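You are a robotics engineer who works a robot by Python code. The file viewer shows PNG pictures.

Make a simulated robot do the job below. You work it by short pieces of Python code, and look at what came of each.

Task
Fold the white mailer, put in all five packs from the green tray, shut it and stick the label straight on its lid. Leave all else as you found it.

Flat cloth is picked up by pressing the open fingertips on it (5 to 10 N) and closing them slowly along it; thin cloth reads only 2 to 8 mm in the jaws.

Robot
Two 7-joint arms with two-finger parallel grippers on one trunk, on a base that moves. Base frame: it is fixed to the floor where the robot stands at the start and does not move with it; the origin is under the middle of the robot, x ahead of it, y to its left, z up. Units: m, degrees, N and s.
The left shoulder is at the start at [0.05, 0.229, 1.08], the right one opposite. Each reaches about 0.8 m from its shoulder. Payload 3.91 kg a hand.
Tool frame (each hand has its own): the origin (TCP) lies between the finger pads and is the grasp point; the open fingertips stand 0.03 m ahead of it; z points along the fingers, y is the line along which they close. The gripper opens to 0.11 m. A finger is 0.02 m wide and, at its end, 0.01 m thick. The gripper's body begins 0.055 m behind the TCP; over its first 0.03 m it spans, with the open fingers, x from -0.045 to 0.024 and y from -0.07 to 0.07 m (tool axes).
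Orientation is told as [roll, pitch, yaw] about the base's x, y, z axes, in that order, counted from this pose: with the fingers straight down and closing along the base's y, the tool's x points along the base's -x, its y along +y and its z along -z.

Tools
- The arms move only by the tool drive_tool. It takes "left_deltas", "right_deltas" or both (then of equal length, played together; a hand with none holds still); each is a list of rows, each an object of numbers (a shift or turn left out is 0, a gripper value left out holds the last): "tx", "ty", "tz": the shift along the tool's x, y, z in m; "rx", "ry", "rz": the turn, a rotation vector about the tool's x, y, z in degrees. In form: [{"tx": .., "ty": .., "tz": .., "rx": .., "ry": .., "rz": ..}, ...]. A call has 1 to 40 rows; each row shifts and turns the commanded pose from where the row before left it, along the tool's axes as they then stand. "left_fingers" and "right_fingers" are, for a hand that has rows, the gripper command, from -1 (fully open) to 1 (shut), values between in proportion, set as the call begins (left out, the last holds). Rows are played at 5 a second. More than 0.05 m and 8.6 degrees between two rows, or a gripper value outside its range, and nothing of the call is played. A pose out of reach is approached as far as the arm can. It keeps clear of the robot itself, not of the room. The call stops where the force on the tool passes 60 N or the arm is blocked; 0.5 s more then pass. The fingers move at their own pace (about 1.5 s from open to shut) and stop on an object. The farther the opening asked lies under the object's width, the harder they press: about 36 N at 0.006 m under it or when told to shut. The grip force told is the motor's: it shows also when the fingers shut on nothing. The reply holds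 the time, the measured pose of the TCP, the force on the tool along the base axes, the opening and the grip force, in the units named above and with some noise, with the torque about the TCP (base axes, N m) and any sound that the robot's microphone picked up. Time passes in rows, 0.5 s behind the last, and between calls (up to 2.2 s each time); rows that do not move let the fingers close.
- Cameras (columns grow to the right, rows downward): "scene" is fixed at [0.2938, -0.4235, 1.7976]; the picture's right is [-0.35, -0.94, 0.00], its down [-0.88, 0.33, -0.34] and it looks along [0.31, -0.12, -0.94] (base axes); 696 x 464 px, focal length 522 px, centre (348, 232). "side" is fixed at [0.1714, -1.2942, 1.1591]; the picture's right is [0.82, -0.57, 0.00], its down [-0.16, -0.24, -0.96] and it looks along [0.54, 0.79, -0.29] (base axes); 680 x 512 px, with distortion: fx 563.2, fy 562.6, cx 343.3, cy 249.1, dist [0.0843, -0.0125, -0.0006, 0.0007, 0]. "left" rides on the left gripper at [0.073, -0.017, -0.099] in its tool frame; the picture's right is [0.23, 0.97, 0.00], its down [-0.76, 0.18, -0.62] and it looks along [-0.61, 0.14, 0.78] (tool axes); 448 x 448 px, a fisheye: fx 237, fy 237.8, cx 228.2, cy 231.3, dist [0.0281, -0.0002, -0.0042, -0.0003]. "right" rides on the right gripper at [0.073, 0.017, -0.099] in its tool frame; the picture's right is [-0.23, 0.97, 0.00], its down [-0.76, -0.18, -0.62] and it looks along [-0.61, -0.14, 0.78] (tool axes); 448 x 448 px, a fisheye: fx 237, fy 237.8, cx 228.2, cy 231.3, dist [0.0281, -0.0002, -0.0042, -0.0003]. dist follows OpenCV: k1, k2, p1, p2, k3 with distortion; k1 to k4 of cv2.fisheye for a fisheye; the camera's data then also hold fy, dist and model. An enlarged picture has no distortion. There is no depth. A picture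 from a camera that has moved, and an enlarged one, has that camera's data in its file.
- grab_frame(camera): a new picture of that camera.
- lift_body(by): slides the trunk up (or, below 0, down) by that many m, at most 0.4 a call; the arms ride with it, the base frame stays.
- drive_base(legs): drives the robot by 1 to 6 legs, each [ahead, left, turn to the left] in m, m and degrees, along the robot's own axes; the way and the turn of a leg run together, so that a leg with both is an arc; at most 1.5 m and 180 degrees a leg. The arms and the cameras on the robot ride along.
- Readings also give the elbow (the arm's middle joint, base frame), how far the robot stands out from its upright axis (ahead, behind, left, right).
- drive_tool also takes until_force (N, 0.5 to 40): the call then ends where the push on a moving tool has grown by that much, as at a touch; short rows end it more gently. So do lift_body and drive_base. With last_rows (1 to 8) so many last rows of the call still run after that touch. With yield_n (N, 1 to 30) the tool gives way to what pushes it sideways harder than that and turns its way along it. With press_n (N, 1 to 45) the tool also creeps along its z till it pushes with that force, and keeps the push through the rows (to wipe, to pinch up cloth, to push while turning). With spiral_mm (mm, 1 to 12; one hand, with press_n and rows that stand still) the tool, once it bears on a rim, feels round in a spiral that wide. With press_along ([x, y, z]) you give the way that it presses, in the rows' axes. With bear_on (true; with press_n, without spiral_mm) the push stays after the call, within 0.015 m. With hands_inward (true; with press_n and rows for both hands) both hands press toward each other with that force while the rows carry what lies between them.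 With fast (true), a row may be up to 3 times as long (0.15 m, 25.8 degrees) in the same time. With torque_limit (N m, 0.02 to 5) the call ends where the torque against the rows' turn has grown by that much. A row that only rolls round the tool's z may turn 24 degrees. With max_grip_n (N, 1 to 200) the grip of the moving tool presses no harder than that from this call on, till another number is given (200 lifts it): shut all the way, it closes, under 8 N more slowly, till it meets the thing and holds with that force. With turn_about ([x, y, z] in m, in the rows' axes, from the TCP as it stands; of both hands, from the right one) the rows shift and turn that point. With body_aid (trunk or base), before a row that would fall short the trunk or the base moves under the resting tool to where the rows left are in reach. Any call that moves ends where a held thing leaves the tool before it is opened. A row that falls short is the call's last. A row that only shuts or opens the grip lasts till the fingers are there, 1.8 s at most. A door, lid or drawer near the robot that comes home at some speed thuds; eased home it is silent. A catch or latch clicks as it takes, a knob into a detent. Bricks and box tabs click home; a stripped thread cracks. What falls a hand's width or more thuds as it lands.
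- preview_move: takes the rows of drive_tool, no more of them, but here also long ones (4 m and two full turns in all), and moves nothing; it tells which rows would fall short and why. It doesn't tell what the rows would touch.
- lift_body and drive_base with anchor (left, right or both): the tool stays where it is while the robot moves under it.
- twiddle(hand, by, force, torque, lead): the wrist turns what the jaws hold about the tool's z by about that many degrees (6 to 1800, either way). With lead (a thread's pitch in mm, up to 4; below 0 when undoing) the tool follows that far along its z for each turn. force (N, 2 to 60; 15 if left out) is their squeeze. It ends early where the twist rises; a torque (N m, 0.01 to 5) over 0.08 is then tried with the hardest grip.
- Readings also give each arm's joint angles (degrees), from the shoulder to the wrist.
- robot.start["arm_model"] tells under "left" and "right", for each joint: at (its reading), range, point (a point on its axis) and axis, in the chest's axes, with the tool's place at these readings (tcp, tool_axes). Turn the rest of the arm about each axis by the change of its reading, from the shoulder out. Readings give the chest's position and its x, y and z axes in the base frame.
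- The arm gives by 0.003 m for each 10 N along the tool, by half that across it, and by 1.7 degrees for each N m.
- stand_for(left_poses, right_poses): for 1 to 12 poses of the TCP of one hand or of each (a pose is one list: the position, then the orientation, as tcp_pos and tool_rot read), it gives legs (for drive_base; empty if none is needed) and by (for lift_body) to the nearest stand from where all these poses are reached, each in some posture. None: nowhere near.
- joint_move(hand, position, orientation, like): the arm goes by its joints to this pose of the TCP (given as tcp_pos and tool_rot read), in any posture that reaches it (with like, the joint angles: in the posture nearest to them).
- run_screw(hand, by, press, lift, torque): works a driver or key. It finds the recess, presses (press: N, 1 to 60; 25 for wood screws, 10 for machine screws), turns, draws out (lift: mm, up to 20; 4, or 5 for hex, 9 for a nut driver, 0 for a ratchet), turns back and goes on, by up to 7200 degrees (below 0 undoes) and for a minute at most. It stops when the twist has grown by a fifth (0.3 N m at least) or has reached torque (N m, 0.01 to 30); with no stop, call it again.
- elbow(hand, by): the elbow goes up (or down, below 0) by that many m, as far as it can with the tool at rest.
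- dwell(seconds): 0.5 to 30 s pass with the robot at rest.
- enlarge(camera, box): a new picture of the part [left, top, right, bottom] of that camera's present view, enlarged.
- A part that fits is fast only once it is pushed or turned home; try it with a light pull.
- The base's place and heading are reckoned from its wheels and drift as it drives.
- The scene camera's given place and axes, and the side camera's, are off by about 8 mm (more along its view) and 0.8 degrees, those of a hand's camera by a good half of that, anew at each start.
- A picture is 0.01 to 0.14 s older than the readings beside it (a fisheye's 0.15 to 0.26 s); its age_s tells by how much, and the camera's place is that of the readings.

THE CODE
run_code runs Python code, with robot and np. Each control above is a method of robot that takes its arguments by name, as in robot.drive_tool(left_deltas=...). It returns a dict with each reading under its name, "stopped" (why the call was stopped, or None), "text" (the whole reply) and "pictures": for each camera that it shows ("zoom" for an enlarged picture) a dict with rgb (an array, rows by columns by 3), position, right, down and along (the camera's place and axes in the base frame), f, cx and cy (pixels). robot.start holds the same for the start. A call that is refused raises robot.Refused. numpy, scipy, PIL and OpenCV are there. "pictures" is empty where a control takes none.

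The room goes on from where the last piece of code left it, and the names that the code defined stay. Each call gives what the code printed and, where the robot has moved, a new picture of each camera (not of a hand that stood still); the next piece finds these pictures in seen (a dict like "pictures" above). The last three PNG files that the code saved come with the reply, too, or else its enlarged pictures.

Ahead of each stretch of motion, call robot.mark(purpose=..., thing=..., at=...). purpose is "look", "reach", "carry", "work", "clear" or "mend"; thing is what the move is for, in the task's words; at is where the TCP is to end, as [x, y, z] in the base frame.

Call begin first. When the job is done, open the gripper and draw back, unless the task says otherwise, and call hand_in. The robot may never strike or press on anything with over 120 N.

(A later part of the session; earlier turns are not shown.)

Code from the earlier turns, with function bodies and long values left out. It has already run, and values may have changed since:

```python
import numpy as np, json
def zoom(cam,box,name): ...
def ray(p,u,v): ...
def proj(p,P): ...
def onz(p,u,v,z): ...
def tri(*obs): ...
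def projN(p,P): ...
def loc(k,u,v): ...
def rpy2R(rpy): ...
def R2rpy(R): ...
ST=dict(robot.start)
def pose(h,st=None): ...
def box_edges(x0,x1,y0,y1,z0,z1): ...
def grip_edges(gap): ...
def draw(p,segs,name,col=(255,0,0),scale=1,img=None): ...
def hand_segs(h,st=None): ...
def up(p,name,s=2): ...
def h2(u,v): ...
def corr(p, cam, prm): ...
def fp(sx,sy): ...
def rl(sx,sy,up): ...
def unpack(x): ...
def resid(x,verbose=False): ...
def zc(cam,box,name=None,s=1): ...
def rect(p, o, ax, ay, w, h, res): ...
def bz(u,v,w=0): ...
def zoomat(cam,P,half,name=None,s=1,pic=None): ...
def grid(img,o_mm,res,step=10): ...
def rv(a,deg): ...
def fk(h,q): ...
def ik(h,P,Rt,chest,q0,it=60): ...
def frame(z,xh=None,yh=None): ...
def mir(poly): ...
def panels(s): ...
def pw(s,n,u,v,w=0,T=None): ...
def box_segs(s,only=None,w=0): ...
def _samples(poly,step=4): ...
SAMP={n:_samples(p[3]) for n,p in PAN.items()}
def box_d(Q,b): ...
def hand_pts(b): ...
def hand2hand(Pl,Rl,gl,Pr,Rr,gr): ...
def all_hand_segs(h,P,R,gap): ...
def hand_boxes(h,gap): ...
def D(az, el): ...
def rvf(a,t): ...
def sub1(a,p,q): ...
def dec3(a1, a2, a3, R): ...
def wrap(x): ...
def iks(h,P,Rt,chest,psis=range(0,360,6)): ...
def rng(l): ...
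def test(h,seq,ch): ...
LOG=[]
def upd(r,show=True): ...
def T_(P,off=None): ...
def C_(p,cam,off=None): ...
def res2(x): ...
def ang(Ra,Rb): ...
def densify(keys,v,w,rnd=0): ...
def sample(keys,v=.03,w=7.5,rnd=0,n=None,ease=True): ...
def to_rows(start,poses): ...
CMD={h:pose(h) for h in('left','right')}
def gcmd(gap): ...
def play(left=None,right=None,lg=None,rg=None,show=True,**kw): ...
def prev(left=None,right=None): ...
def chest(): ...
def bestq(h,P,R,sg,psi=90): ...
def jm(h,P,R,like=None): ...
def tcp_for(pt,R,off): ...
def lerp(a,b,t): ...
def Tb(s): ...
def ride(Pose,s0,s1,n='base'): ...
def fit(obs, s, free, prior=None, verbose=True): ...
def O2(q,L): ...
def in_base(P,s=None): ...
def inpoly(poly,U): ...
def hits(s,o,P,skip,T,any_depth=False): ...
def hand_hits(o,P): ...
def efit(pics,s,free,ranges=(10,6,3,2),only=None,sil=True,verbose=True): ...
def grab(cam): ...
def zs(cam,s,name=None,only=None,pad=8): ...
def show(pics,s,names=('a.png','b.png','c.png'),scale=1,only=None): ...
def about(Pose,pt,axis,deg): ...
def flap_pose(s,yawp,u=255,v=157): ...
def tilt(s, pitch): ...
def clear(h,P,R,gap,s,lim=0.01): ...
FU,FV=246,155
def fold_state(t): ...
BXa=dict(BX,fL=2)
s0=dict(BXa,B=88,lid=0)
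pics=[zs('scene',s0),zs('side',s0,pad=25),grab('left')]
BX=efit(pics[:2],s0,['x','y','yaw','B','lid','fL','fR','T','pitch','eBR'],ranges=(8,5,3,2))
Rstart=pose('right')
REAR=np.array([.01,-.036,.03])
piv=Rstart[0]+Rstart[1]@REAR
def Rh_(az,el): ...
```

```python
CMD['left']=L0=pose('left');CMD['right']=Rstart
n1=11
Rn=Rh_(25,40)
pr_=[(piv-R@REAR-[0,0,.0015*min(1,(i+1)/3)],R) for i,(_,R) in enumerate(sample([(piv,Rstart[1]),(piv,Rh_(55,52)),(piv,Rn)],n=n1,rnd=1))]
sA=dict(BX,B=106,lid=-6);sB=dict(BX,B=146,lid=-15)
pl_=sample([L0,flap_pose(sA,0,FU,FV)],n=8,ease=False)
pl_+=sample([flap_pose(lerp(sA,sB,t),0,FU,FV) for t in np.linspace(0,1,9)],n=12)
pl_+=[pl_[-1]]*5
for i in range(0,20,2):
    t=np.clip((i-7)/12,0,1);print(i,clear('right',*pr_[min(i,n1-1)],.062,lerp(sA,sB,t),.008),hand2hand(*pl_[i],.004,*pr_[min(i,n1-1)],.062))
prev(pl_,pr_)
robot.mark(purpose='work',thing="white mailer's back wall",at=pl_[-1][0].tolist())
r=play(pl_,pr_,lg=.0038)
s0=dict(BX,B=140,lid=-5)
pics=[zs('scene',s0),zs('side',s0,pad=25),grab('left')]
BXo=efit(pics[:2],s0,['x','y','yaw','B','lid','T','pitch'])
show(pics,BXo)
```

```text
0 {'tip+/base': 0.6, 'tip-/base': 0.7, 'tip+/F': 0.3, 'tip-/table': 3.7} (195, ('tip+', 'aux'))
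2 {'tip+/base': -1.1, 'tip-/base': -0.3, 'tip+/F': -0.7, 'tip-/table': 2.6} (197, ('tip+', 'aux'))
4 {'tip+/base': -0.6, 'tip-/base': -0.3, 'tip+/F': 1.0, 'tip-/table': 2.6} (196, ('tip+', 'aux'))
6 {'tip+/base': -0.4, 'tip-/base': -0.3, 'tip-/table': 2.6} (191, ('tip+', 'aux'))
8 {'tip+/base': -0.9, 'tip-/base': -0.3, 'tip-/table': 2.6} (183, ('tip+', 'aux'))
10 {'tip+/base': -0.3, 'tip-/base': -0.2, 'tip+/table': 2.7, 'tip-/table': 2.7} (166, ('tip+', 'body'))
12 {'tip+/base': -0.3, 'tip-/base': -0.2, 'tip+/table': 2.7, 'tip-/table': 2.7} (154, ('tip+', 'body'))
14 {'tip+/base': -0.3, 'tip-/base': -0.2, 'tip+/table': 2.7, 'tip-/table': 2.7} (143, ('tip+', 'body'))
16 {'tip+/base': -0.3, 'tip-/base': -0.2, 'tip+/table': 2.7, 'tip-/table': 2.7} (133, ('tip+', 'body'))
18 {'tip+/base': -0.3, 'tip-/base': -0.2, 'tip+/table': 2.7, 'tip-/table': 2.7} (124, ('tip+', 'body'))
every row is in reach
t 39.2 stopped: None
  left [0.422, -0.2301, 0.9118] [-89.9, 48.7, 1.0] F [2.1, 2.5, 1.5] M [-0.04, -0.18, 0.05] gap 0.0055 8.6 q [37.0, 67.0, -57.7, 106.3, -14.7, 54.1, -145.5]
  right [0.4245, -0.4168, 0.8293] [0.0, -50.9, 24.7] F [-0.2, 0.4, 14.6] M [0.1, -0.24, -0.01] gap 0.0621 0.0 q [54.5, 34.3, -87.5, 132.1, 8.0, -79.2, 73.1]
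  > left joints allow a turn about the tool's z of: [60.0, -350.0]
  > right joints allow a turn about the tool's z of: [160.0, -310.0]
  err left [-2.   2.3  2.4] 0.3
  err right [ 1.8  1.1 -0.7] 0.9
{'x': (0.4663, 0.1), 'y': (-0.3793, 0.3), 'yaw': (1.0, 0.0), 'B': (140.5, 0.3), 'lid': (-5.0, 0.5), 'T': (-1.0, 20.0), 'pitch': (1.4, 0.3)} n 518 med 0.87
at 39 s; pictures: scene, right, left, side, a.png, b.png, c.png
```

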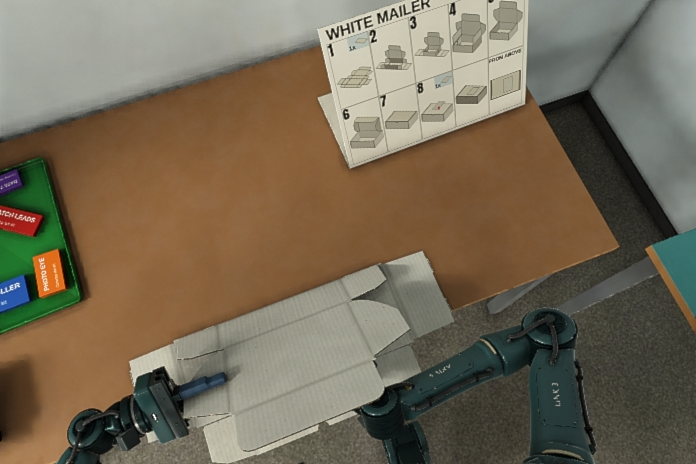

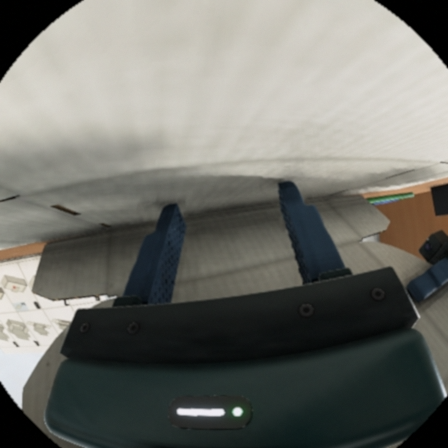

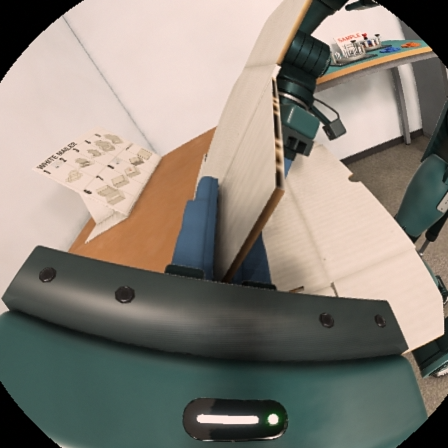

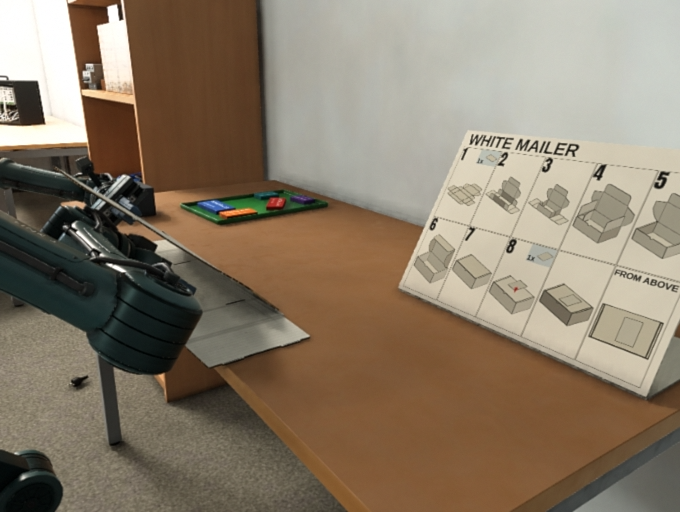

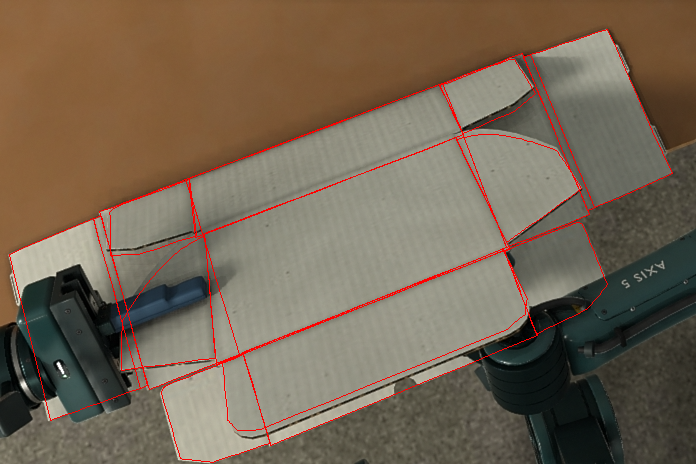

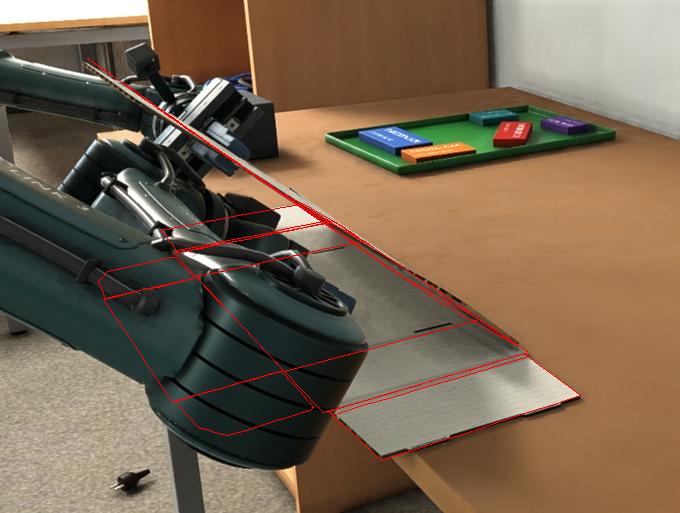

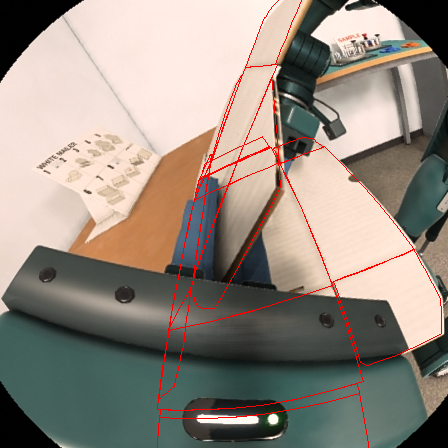

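```python
BXo=efit(pics[:2],dict(BXo,B=132,lid=7,T=0,pitch=0),['x','y','yaw','B','lid','pitch'],ranges=(6,4,2,2))
print(ST['right_elbow'],ST['left_elbow'])
show(pics,BXo)
```

```text
{'x': (0.4665, 0.1), 'y': (-0.3791, 0.3), 'yaw': (1.0, 0.0), 'B': (136.1, 0.2), 'lid': (3.8, 0.3), 'pitch': (-0.1, 0.2)} n 432 med 0.53
[0.3062, -0.7801, 0.928] [0.1722, 0.1135, 0.9791]
at 39 s; pictures: a.png, b.png, c.png
```

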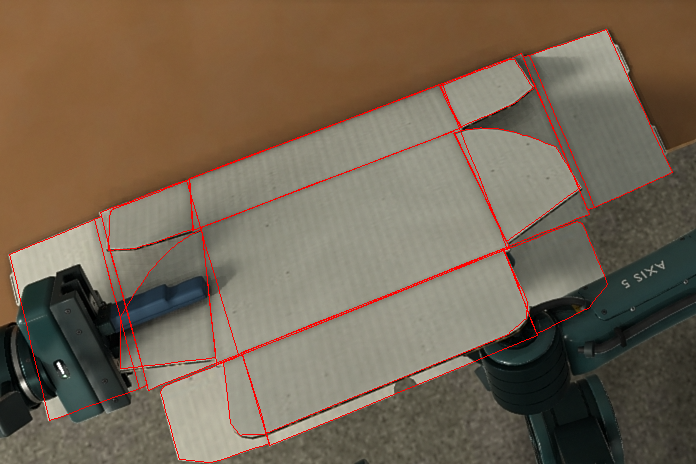

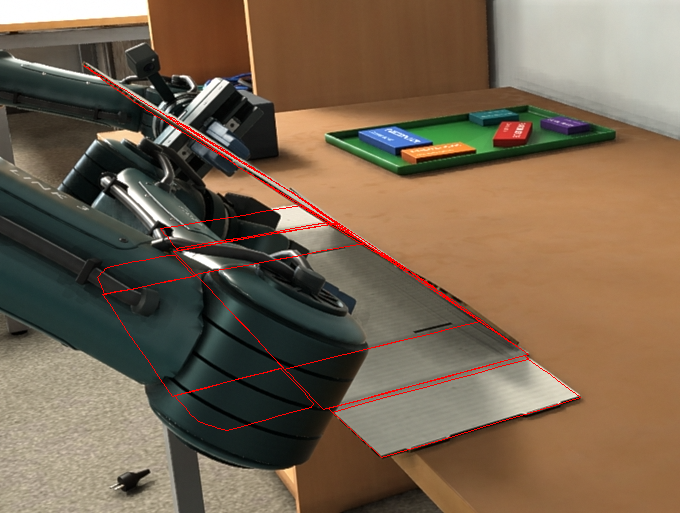

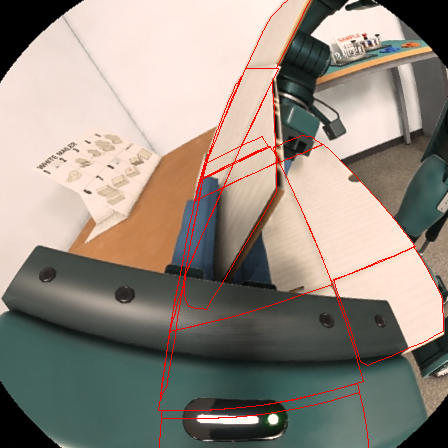

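```python
BX=dict(BXo,pitch=0)
CMD['left']=L0=pose('left')
sA=dict(BX,B=136,lid=0);sB=dict(BX,B=88,lid=0)
pl_=sample([L0]+[flap_pose(lerp(sA,sB,t),0,FU,FV+2) for t in np.linspace(.15,1,8)],n=12)
pl_+=[pl_[-1]]*6
robot.mark(purpose='work',thing="white mailer's back wall",at=pl_[-1][0].tolist())
r=play(pl_,lg=.11)
s0=dict(BX,B=90,lid=2)
pics=[zs('scene',s0,pad=20),zs('side',s0,pad=35),grab('left')]
show(pics,s0)
```

```text
t 43.5 stopped: None
  left [0.5513, -0.2227, 0.9625] [88.5, 88.0, 179.4] F [1.5, -1.1, 0.3] M [0.0, -0.01, -0.02] gap 0.1099 0.0 q [61.4, 51.3, -67.4, 77.6, -15.2, 66.1, -92.3]
  right [0.4247, -0.4171, 0.8293] [0.0, -51.2, 24.7] F [-0.3, 0.8, 14.9] M [0.04, -0.27, -0.04] gap 0.0621 0.1 q [54.4, 34.3, -87.6, 132.0, 7.9, -79.1, 73.1]
  > left joints allow a turn about the tool's z of: [100.0, -300.0]
  err left [-0.5 -2.2 -2.8] 0.1
at 43 s; pictures: scene, left, side, a.png, b.png, c.png
```

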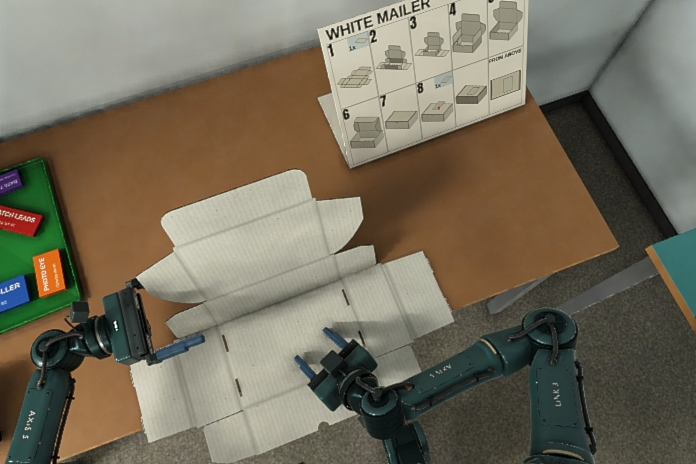

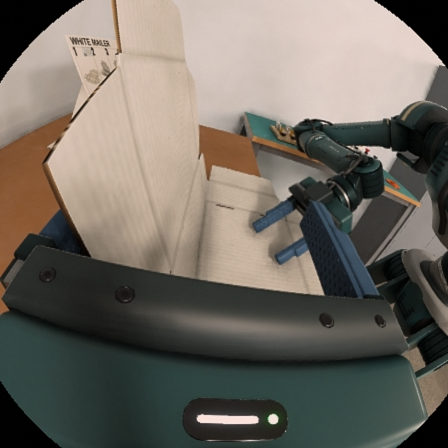

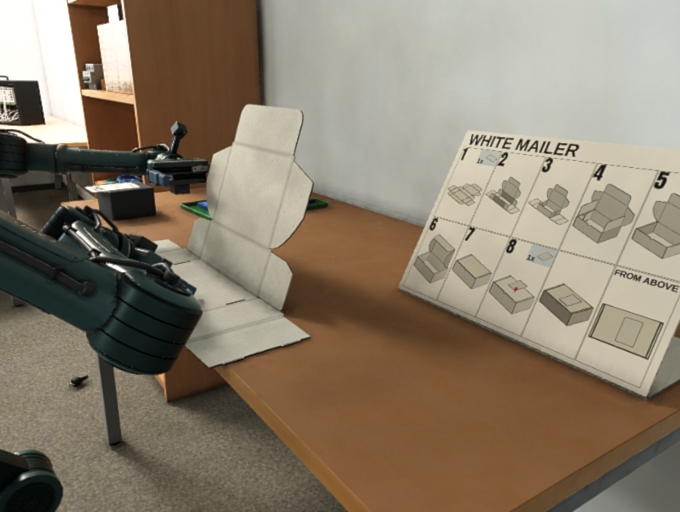

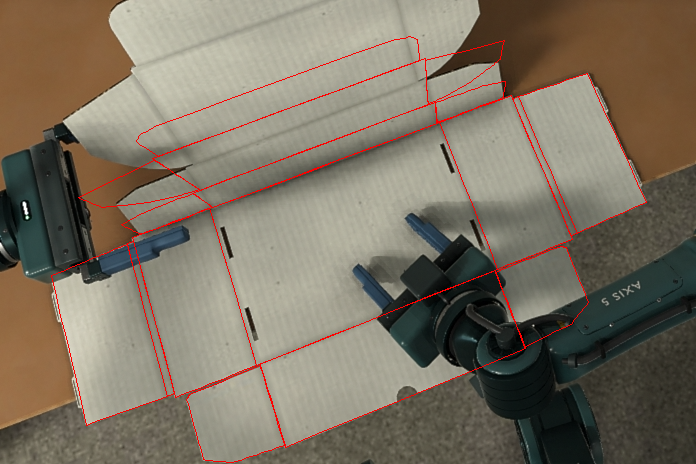

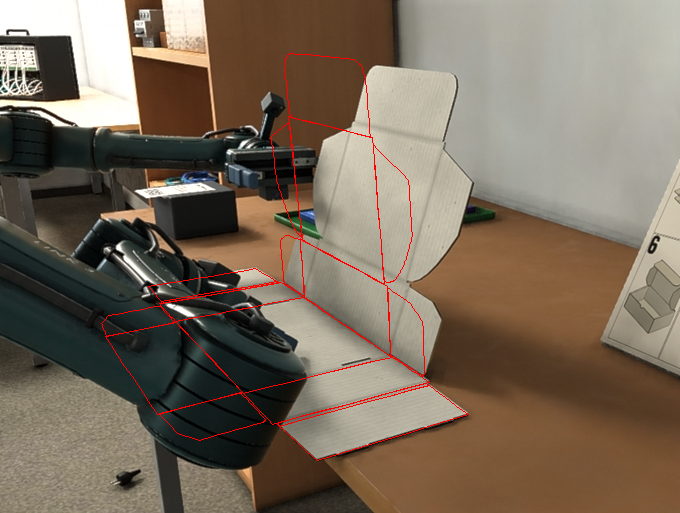

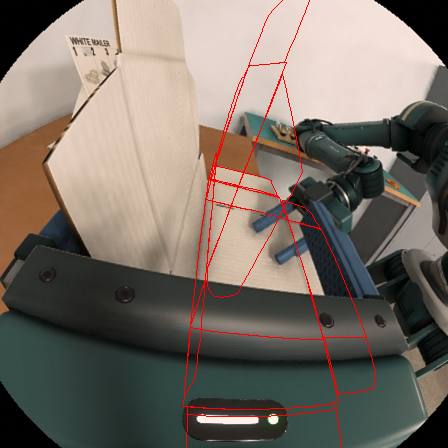

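```python
s0=dict(BX,B=68,lid=2)
pics=[zs('scene',s0,pad=10),zs('side',s0,pad=15),grab('left')]
BX=efit(pics[:2],s0,['x','y','yaw','B','lid','T','fL','fR'],ranges=(8,5,3,2))
print(clear('left',*pose('left'),.11,BX))
show(pics,BX)
```

```text
{'x': (0.467, 0.1), 'y': (-0.3786, 0.2), 'yaw': (1.0, 0.0), 'B': (69.5, 0.2), 'lid': (1.6, 0.4), 'T': (-1.2, 0.6), 'fL': (0.9, 0.4), 'fR': (0.6, 0.4)} n 577 med 0.62
{'tip-/lid': 5.8, 'tip-/fL': -0.8, 'fin-/fL': -1.3, 'brk-/fL': 4.8}
at 43 s; pictures: a.png, b.png, c.png
```

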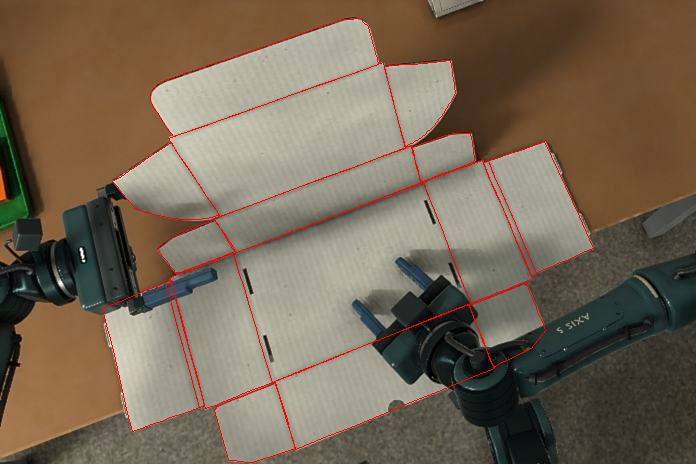

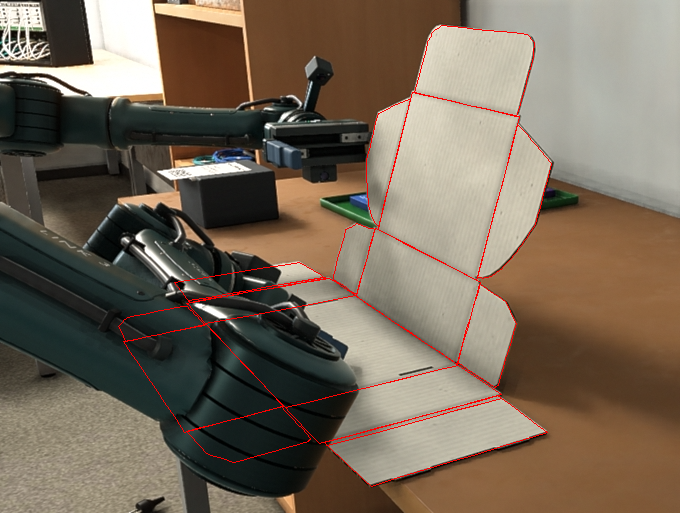

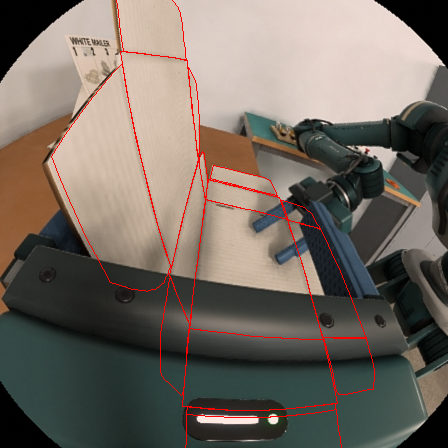

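```python
BX.update(T=0,fL=0,fR=0)
def fdist(h,P,R,gap,s,names,T=None,keys=('tip','fin','brk')):
    T=T or panels(s);d=9
    for n in names:
        Q=((SAMP[n]@T[n][0].T+T[n][1])-P)@R
        for k,b in hand_boxes(h,gap).items():
            if k[:3] in keys: d=min(d,box_d(Q,b).min()-.0015)
    return d
def touch(h,s,n,u,v,R,gap=0,side=-1,tip=(0,0,.03),names=None):
    # hand pose whose finger just touches the panel (side -1: outer face) with its tip over (u,v)
    T=panels(s);nr=T[n][0][:,2]*side;P=pw(s,n,u,v,0,T)-R@np.array(tip)+nr*.06
    for i in range(40):
        d=fdist(h,P,R,gap,s,names or [n],T)
        if d<.0002: break
        P=P-nr*max(d*.8,.0002)
    return P,R
def Rup(az,el): return frame(D(az,el),xh=D(az,el-90))
Bd=dict(BX,B=45,lid=0)
RH=rpy2R([0,0,BX['yaw']]);PH=pw(BX,'base',22,-52,1.5)+[0,0,.03]
print(clear('right',PH,RH,.062,Bd,.02));test('right',[('hold',PH,RH)],chest())
FW=[]
for th in [0,15,30,45,60,75,90,105,120,135,150,160]:
    s=dict(Bd,F=th);R=Rup(np.interp(th,[0,90,160],[-55,-52,-68]),np.interp(th,[0,60,160],[12,25,48]))
    p=touch('left',s,'F',-138,np.interp(th,[0,160],[100,92]),R);FW.append(p)
    print(th,np.round(p[0],3),clear('left',*p,0,s,.008),clear('right',PH,RH,.062,s,.008).keys(),hand2hand(*p,0,PH,RH,.062))
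test('left',[(str(i),*FW[i]) for i in(0,3,6,11)],chest())
```

```text
{'tip+/base': -0.0, 'tip-/base': -0.0, 'tip+/table': 3.0, 'tip-/table': 3.0}
hold     | q6+ [[30, 132]] [80, 20, -88, 92, -100, 89, -109] | q6- [[30, 132]] [80, 20, -88, 92, 80, -89, 71]
0 [ 0.31  -0.257  0.787] {'tip+/F': 3.3, 'fin+/F': 0.1, 'tip-/F': 3.3, 'fin-/F': 1.1, 'tip+/eFL': 3.7, 'fin+/eFL': -1.1, 'tip-/eFL': 3.3, 'fin-/eFL': -4.2, 'brk-/eFL': 1.1, 'body/eFL': -7.0} dict_keys(['tip+/base', 'tip-/base', 'tip+/table', 'tip-/table']) (182, ('tip-', 'tip+'))
15 [ 0.308 -0.258  0.807] {'tip+/F': 3.5, 'fin+/F': 1.3, 'tip-/F': 1.4, 'fin-/F': 0.2, 'tip+/eFL': 4.5, 'fin+/eFL': 1.0, 'tip-/eFL': 1.4, 'fin-/eFL': -3.4, 'brk-/eFL': 6.4, 'body/eFL': -3.1} dict_keys(['tip+/base', 'tip-/base', 'tip+/table', 'tip-/table']) (175, ('tip+', 'cam'))
30 [ 0.31  -0.26   0.825] {'tip+/F': 6.2, 'fin+/F': 4.8, 'tip-/F': 2.1, 'fin-/F': 0.1, 'tip+/eFL': 7.8, 'fin+/eFL': 5.3, 'tip-/eFL': 2.2, 'fin-/eFL': -1.3, 'body/eFL': 0.8} dict_keys(['tip+/base', 'tip-/base', 'tip+/table', 'tip-/table']) (163, ('tip+', 'cam'))
45 [ 0.316 -0.261  0.841] {'tip+/F': 6.1, 'tip-/F': 0.7, 'fin-/F': 0.2, 'tip-/eFL': 4.1, 'fin-/eFL': 0.5, 'body/eFL': 5.7} dict_keys(['tip+/base', 'tip-/base', 'tip+/table', 'tip-/table']) (151, ('tip+', 'cam'))
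60 [ 0.326 -0.262  0.855] {'tip+/F': 6.8, 'tip-/F': 0.1, 'fin-/F': 2.8, 'tip-/eFL': 7.6, 'fin-/eFL': 2.6} dict_keys(['tip+/base', 'tip-/base', 'tip+/table', 'tip-/table']) (139, ('tip+', 'cam'))
75 [ 0.339 -0.263  0.866] {'tip-/F': 0.1, 'fin-/F': 7.0, 'fin-/eFL': 7.2} dict_keys(['tip+/base', 'tip-/base', 'tip+/table', 'tip-/table']) (129, ('tip+', 'cam'))
90 [ 0.355 -0.265  0.873] {'tip+/F': 7.2, 'tip-/F': 0.1} dict_keys(['tip+/base', 'tip-/base', 'tip+/table', 'tip-/table']) (121, ('tip+', 'cam'))
105 [ 0.373 -0.265  0.876] {'tip+/F': 7.9, 'tip-/F': 0.2} dict_keys(['tip+/base', 'tip-/base', 'tip+/table', 'tip-/table']) (114, ('tip-', 'body'))
120 [ 0.39  -0.266  0.874] {'tip+/F': 7.5, 'tip-/F': 0.1} dict_keys(['tip+/base', 'tip-/base', 'tip+/table', 'tip-/table']) (105, ('tip-', 'body'))
135 [ 0.405 -0.267  0.868] {'tip+/F': 5.6, 'tip-/F': 0.1} dict_keys(['tip+/base', 'tip-/base', 'tip+/table', 'tip-/table']) (100, ('tip-', 'body'))
150 [ 0.417 -0.268  0.86 ] {'tip+/F': 4.6, 'tip-/F': 0.1} dict_keys(['tip+/base', 'tip-/base', 'tip+/table', 'tip-/table']) (98, ('tip+', 'body'))
160 [ 0.424 -0.269  0.852] {'tip+/F': 2.6, 'tip-/F': 0.2} dict_keys(['tip+/base', 'tip-/base', 'tip+/table', 'tip-/table']) (100, ('tip-', 'fin+'))
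0        | q6+ [[48, 180]] [-33, 59, -22, 131, -24, 9, -129] | q6- [[48, 180]] [-33, 59, -22, 131, 156, -9, 51]
3        | none | none
6        | none | none
11       | q6+ [[42, 180]] [60, 63, -75, 127, -103, 46, -8] | q6- [[36, 48], [96, 180]] [60, 63, -75, 127, 77, -46, 172]
at 43 s; pictures: none, as the robot has not moved
```

```python
FW=[];THS=[0,15,30,45,60,75,90,105,120,135,150,162]
def Rz_up(z): return frame(z,xh=[0,0,1])
for th in THS:
    s=dict(Bd,F=th);Rw=panels(s)['F'][0];a=np.radians(np.interp(th,[0,60,110,162],[20,27,29,40]))
    R=Rz_up(Rw@[0,-np.cos(a),np.sin(a)])
    p=touch('left',s,'F',-140,np.interp(th,[0,60,162],[100,104,98]),R);FW.append(p)
    print(th,np.round(p[0],3),clear('left',*p,0,s,.008),hand2hand(*p,0,PH,RH,.062))
test('left',[(str(THS[i]),*FW[i]) for i in(0,2,4,6,8,11)],chest())
```

```text
0 [ 0.325 -0.253  0.781] {'tip+/F': 0.1, 'tip-/F': 0.1, 'tip+/eFL': 7.2, 'tip-/eFL': 7.2} (179, ('tip-', 'tip+'))
15 [ 0.321 -0.252  0.795] {'tip+/F': 2.0, 'tip-/F': 0.1, 'tip-/eFL': 5.9, 'fin-/eFL': 7.7, 'body/eFL': 5.5} (175, ('tip-', 'cam'))
30 [ 0.32  -0.252  0.809] {'tip+/F': 4.7, 'tip-/F': 0.2, 'tip-/eFL': 6.0, 'fin-/eFL': 7.7, 'body/eFL': -0.9} (167, ('tip-', 'cam'))
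45 [ 0.323 -0.251  0.824] {'tip+/F': 5.6, 'tip-/F': 0.2, 'tip-/eFL': 5.4, 'fin-/eFL': 7.5, 'body/eFL': 0.5} (159, ('tip-', 'cam'))
60 [ 0.33  -0.25   0.838] {'tip+/F': 7.6, 'tip-/F': 0.0, 'tip-/eFL': 6.0, 'body/eFL': 3.0} (150, ('tip+', 'cam'))
75 [ 0.343 -0.251  0.851] {'tip+/F': 8.0, 'tip-/F': 0.1, 'tip-/eFL': 6.4, 'body/eFL': 2.0} (139, ('tip+', 'cam'))
90 [ 0.358 -0.252  0.859] {'tip-/F': 0.1, 'body/eFL': 1.4} (131, ('tip+', 'cam'))
105 [ 0.372 -0.253  0.864] {'tip-/F': 0.2, 'body/eFL': 1.9} (122, ('tip-', 'body'))
120 [ 0.386 -0.254  0.866] {'tip+/F': 7.7, 'tip-/F': 0.1, 'body/eFL': 4.5} (114, ('tip-', 'body'))
135 [ 0.402 -0.255  0.864] {'tip+/F': 6.3, 'tip-/F': 0.2} (107, ('tip-', 'body'))
150 [ 0.417 -0.257  0.857] {'tip+/F': 4.3, 'tip-/F': 0.1} (104, ('tip+', 'body'))
162 [ 0.428 -0.258  0.848] {'tip+/F': 2.4, 'tip-/F': 0.1} (105, ('tip-', 'body'))
0        | q6+ [[48, 180]] [6, 52, -52, 94, -9, 70, -135] | q6- [[36, 66], [108, 180]] [-3, 46, -36, 94, 160, -72, 54]
30       | q6+ [[66, 180]] [-7, 55, -41, 106, -4, 59, -142] | q6- [[42, 72], [108, 180]] [-16, 47, -27, 106, 164, -60, 49]
60       | q6+ [[48, 54], [78, 180]] [-19, 59, -29, 119, 1, 40, -147] | q6- [[48, 84], [108, 180]] [-5, 67, -48, 119, -161, -42, 17]
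90       | q6+ [[60, 66], [84, 180]] [-18, 65, -24, 129, -4, 20, -135] | q6- [[60, 84], [102, 180]] [-22, 60, -18, 129, 159, -21, 61]
120      | q6+ [[24, 48], [66, 72], [84, 180]] [-1, 71, -31, 133, -70, 12, -58] | q6- [[24, 48], [66, 78], [90, 180]] [-1, 71, -31, 133, 110, -12, 122]
162      | q6+ [[30, 180]] [48, 67, -66, 122, -84, 39, -36] | q6- [[30, 48], [60, 180]] [48, 67, -66, 122, 96, -39, 144]
at 43 s; pictures: none, as the robot has not moved
```

```python
CMD['left']=L0=pose('left')
out=(L0[0]+[.0,.078,-.008],L0[1])
robot.mark(purpose='clear',thing="white mailer's lid flap",at=out[0].tolist())
r=play(sample([L0,(L0[0]+[.014,.03,-.003],L0[1]),out],v=.022,rnd=.5))
s0=dict(BX,B=45,lid=-1)
pics=[zs('scene',s0,pad=20),zs('side',s0,pad=25)]
show(pics,s0)
```

```text
t 44.8 stopped: None
  left [0.5525, -0.1439, 0.9565] [88.4, 88.0, 179.4] F [0.4, -0.2, -0.5] M [0.05, 0.0, 0.02] gap 0.1099 0.0 q [60.2, 54.6, -65.0, 67.8, -14.4, 79.1, -94.2]
  right [0.4247, -0.4171, 0.8293] [0.0, -51.2, 24.6] F [0.0, 0.6, 14.9] M [0.09, -0.26, -0.04] gap 0.0621 0.1 q [54.4, 34.3, -87.6, 132.0, 7.9, -79.1, 73.1]
  > left joints allow a turn about the tool's z of: [90.0, -290.0]
  err left [1.2 0.8 2. ] 0.1
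at 45 s; pictures: scene, left, side, a.png, b.png
```

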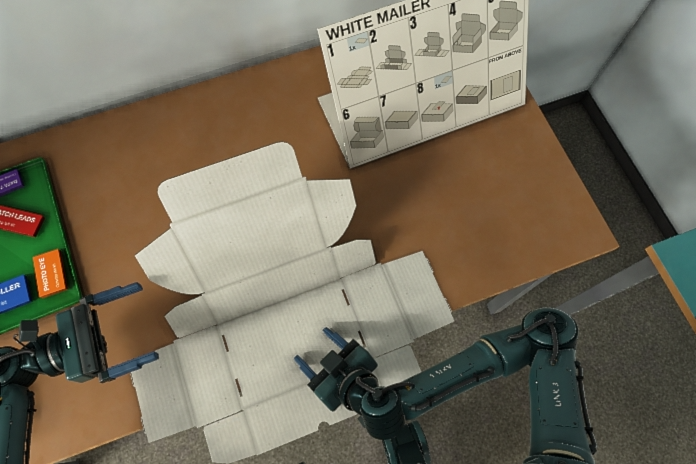

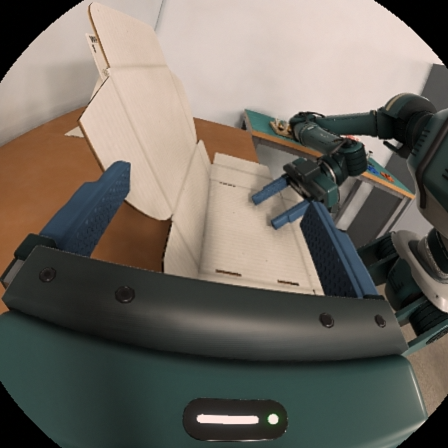

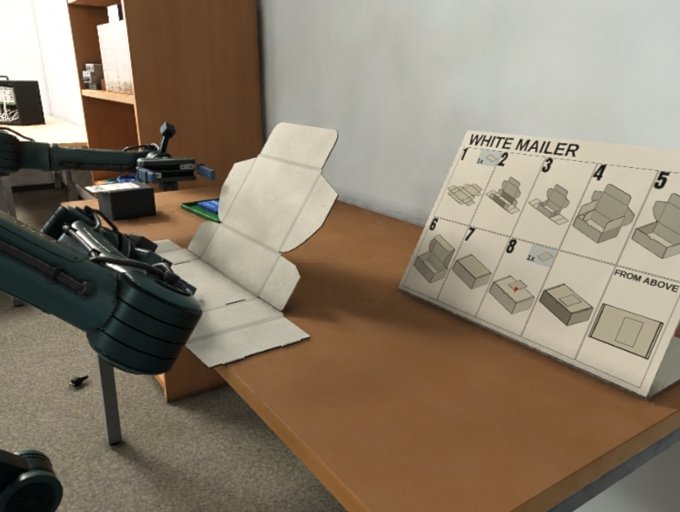

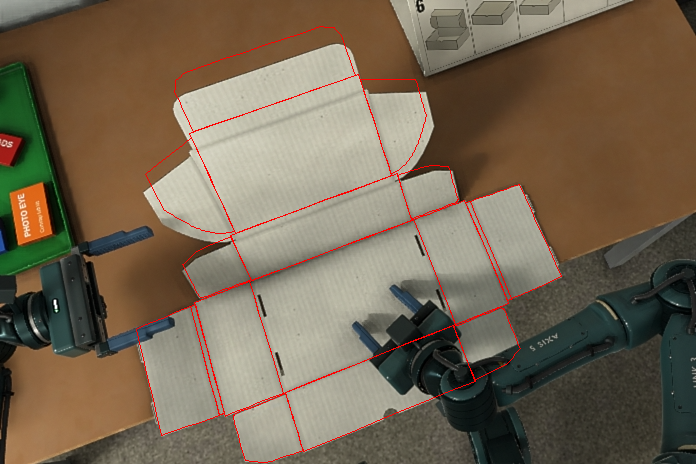

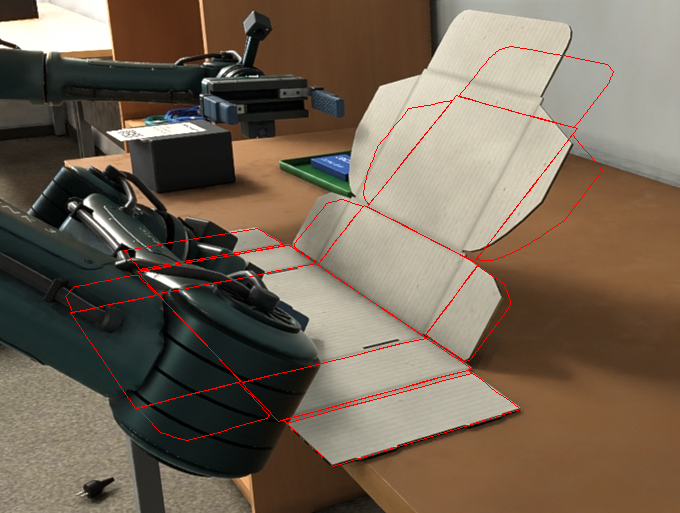

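```python
BX=efit(pics,dict(BX,B=56,lid=0),['x','y','yaw','B','lid'],ranges=(8,4,2))
Bd=dict(BX)
FW=[]
for th in THS:
    s=dict(Bd,F=th);Rw=panels(s)['F'][0];a=np.radians(np.interp(th,[0,60,110,162],[20,27,29,40]))
    FW.append(touch('left',s,'F',-140,np.interp(th,[0,30,100,162],[104,109,109,99]),Rz_up(Rw@[0,-np.cos(a),np.sin(a)])))
CMD['left']=L0=pose('left');CMD['right']=R0_=pose('right')
und=(FW[0][0]-[0,0,.008],FW[0][1])
kl=[L0,(np.array([.40,-.14,.925]),Rz_up(D(-90,0))),(np.array([.285,-.165,.85]),Rz_up(D(-90,-8))),(np.array([.272,-.20,.768]),Rz_up(D(-90,-18))),und]
kr=[R0_,(R0_[0]+[.002,0,.016],R0_[1]),(PH+[0,0,.014],RH),(PH+[0,0,.002],RH)]
pl_=sample(kl,v=.035,rnd=.7);pr_=sample(kr,n=len(pl_),rnd=.6)
for a,b in zip(pl_,pr_): print(np.round(a[0],3),clear('left',*a,.0 if a[0][0]<.33 else .09,Bd,.012),clear('right',*b,.062,Bd,.006))
prev(pl_,pr_)
```

```text
{'x': (0.4669, 0.1), 'y': (-0.3788, 0.2), 'yaw': (1.1, 0.0), 'B': (57.1, 0.2), 'lid': (-1.2, 0.3)} n 601 med 0.61
[ 0.537 -0.143  0.953] {} {'tip+/base': 4.7, 'tip-/base': 4.5}
[ 0.505 -0.143  0.947] {} {}
[ 0.473 -0.142  0.94 ] {} {}
[ 0.441 -0.141  0.933] {} {}
[ 0.409 -0.141  0.925] {} {}
[ 0.381 -0.145  0.911] {} {}
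[ 0.353 -0.15   0.895] {} {}
[ 0.327 -0.156  0.877] {} {}
[ 0.302 -0.163  0.858] {} {}
[ 0.286 -0.172  0.835] {} {}
[ 0.279 -0.184  0.807] {} {}
[ 0.278 -0.198  0.782] {} {}
[ 0.291 -0.216  0.772] {'tip-/eFL': 8.6} {}
[ 0.313 -0.238  0.772] {'tip+/F': 7.9, 'tip-/F': 8.0, 'tip+/eFL': 9.2, 'tip-/eFL': 9.4} {'tip-/base': 6.0}
[ 0.324 -0.249  0.773] {'tip+/F': 6.9, 'tip-/F': 7.1} {'tip+/base': 2.0, 'tip-/base': 2.0, 'tip+/table': 5.0, 'tip-/table': 5.0}
every row is in reach
at 45 s; pictures: scene, side
```

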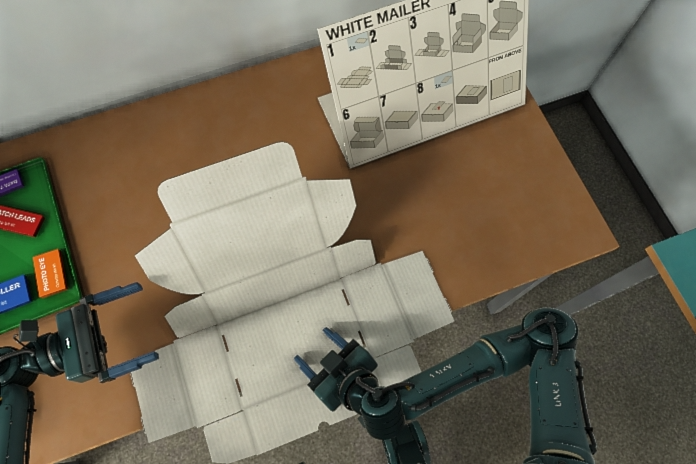

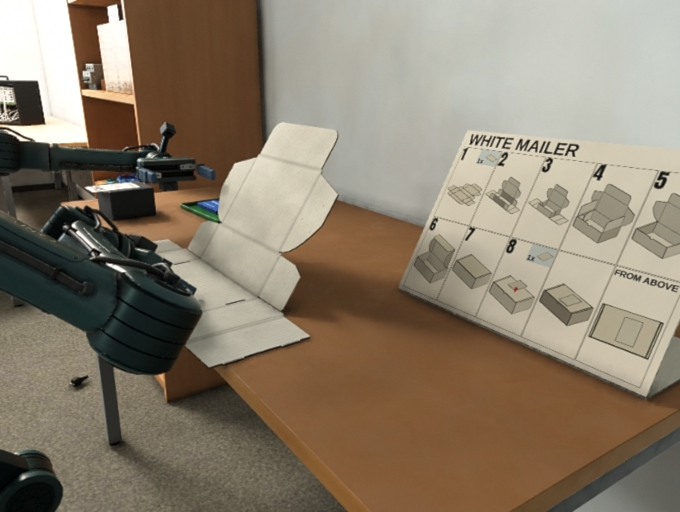

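```python
robot.mark(purpose='reach',thing="white mailer's front wall",at=und[0].tolist())
r=play(pl_,pr_,lg=0.0)
robot.mark(purpose='work',thing="white mailer's base",at=PH.tolist())
r=play(right=[CMD['right']]*4,press_n=20,bear_on=True)
pics=[zs('scene',BX,pad=20),zs('side',BX,pad=25)]
BX=efit(pics,BX,['x','y','yaw','B','lid','F'],ranges=(12,6,3,2))
print(clear('left',*pose('left'),0,BX,.012))
show(pics,BX)
```

```text
t 48.5 stopped: None
  left [0.3252, -0.2476, 0.7713] [179.7, 70.0, -89.6] F [0.4, -0.2, 1.0] M [-0.01, 0.01, -0.02] gap 0.0 24.7 q [24.2, 56.2, -78.2, 91.3, 5.6, 71.8, -147.4]
  right [0.4879, -0.4329, 0.8335] [-0.2, 1.5, 1.4] F [-3.5, -2.2, 10.3] M [0.2, 0.01, 0.07] gap 0.0618 0.1 q [65.6, 17.2, -68.6, 91.0, 67.7, -103.8, 65.8]
  > left joints allow a turn about the tool's z of: [80.0, -350.0]
  > right joints allow a turn about the tool's z of: [110.0, -240.0]
  err left [ 0.8  1.7 -1.4] 0.4
  err right [-2.1 -2.7 -1.9] 1.6
t 49.4 stopped: None
  left [0.3237, -0.2465, 0.7708] [179.8, 70.0, -89.4] F [-0.4, -0.2, -1.2] M [0.01, -0.02, 0.0] gap 0.0 24.4 q [24.2, 56.2, -78.2, 91.3, 5.6, 71.8, -147.4]
  right [0.4878, -0.4328, 0.8333] [-0.1, 1.1, 1.4] F [-5.1, -3.1, 21.5] M [0.05, -0.05, 0.03] gap 0.0621 0.1 q [65.5, 17.2, -68.6, 91.1, 67.4, -103.6, 65.8]
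  > right joints allow a turn about the tool's z of: [110.0, -240.0]
  err right [-2.2 -2.6 -2.1] 1.2
{'x': (0.4672, 0.1), 'y': (-0.3782, 0.2), 'yaw': (1.0, 0.0), 'B': (55.7, 0.3), 'lid': (-0.1, 0.4), 'F': (-1.1, 0.4)} n 579 med 0.6
{'tip+/F': 8.7, 'tip-/F': 9.0}
at 49 s; pictures: scene, right, left, side, a.png, b.png
```

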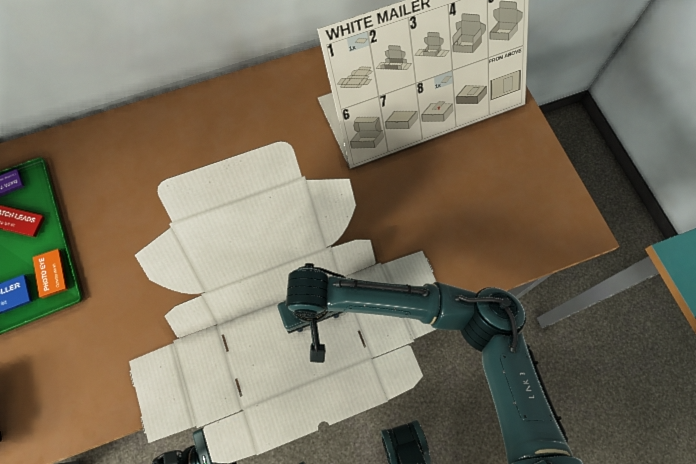

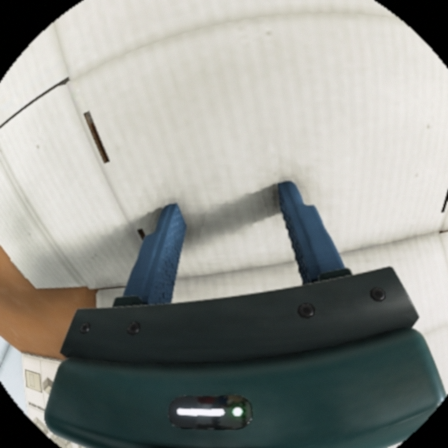

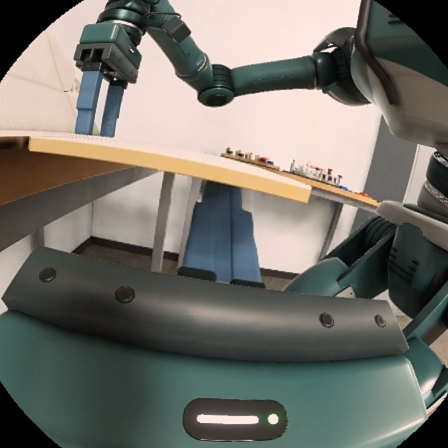

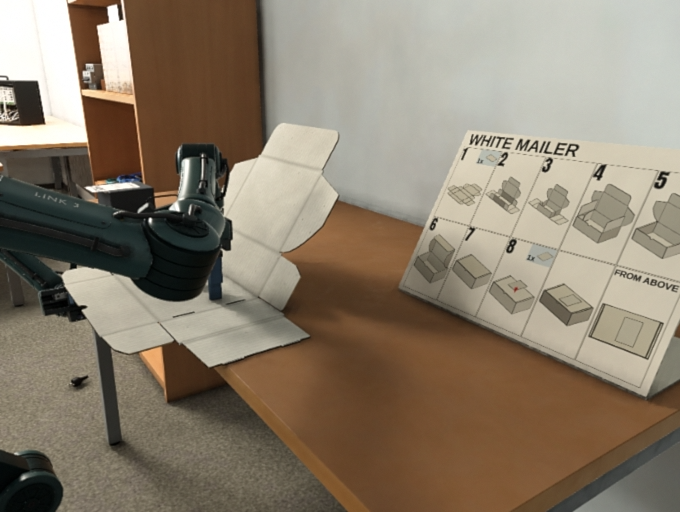

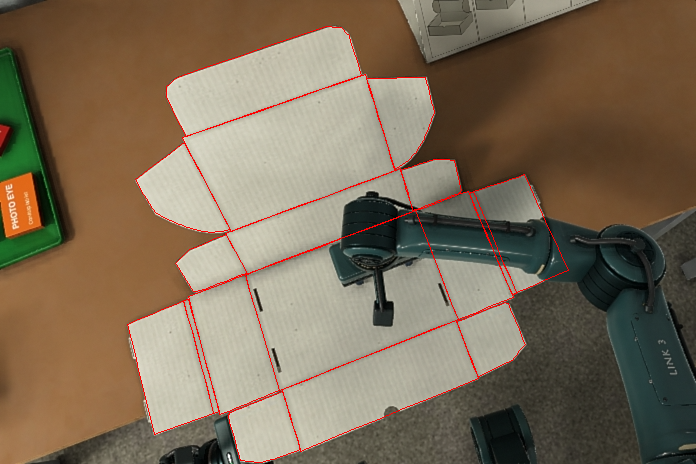

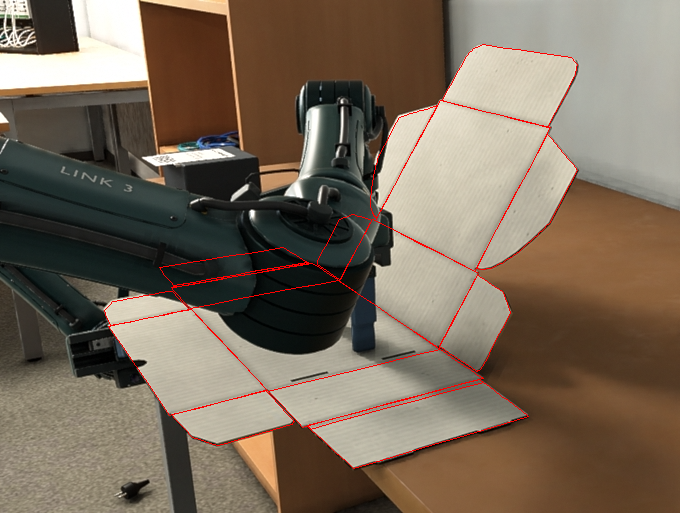

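```python
CMD['left']=L0=pose('left')
def fw_pose(th):
    s=dict(BX,F=th);Rw=panels(s)['F'][0];a=np.radians(np.interp(th,[0,60,110,162],[20,27,29,40]))
    return touch('left',s,'F',-140,np.interp(th,[0,30,100,162],[104,109,109,99]),Rz_up(Rw@[0,-np.cos(a),np.sin(a)]))
ps=sample([L0]+[fw_pose(t) for t in range(0,136,15)],v=.012,w=6,rnd=.4)
robot.mark(purpose='work',thing="white mailer's front wall",at=fw_pose(176)[0].tolist())
r=play(ps)
ps=sample([CMD['left']]+[fw_pose(t) for t in (150,165,179)],v=.004,w=3,ease=False)
r=play(ps,until_force=7)
s0=dict(BX,F=170)
pics=[zs('scene',BX,only=['base','F','oL','oR']),zs('side',BX,only=['base','F','oL','oR'],pad=25),grab('right')]
show(pics,s0)
P,R=pose('left')
print([(t,round(fdist('left',P,R,0,dict(BX,F=t),['F'])*1000,1)) for t in range(150,181,3)])
```

```text
t 52.9 stopped: None
  left [0.4001, -0.2531, 0.8658] [0.7, 66.7, 117.6] F [-5.5, 0.2, 0.6] M [0.03, 0.12, -0.07] gap 0.0 24.6 q [89.4, 74.9, -122.6, 131.6, 2.9, 1.8, -116.8]
  right [0.4918, -0.43, 0.8329] [-0.1, 0.4, 0.5] F [3.3, -2.0, 19.7] M [0.26, -0.19, -0.16] gap 0.0622 0.1 q [65.4, 17.1, -68.6, 90.9, 66.7, -103.2, 66.4]
  > left joints allow a turn about the tool's z of: [130.0, -360.0]
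  err left [-1.8 -1.8  2.1] 0.4
t 54.6 stopped: stopped in row 6 (left hand): the force on the tool changed by as much as was asked; the commanded pose now lies on the row's line, as far along as the tool got
  left [0.4138, -0.2566, 0.8609] [0.9, 59.4, 112.8] F [-3.9, 3.9, 0.7] M [0.07, 0.08, -0.02] gap 0.0 24.4 q [112.0, 63.9, -143.5, 127.9, 3.9, 4.5, -109.9]
  right [0.4919, -0.43, 0.8329] [-0.1, 0.4, 0.6] F [2.3, -1.5, 19.2] M [0.28, -0.19, -0.23] gap 0.0622 0.0 q [65.4, 17.1, -68.6, 90.9, 66.7, -103.2, 66.3]
  > left joints allow a turn about the tool's z of: [130.0, -310.0]
  > stopped in row 6 (left hand): the force on the tool changed by as much as was asked; the commanded pose now lies on the row's line, as far along as the tool got
  err left [-25.7   0.1  30.1] 22.3
[(150, np.float64(5.2)), (153, np.float64(8.1)), (156, np.float64(11.1)), (159, np.float64(14.1)), (162, np.float64(17.0)), (165, np.float64(20.0)), (168, np.float64(22.8)), (171, np.float64(25.6)), (174, np.float64(28.4)), (177, np.float64(31.0)), (180, np.float64(33.6))]
at 55 s; pictures: scene, right, left, side, a.png, b.png, c.png
```

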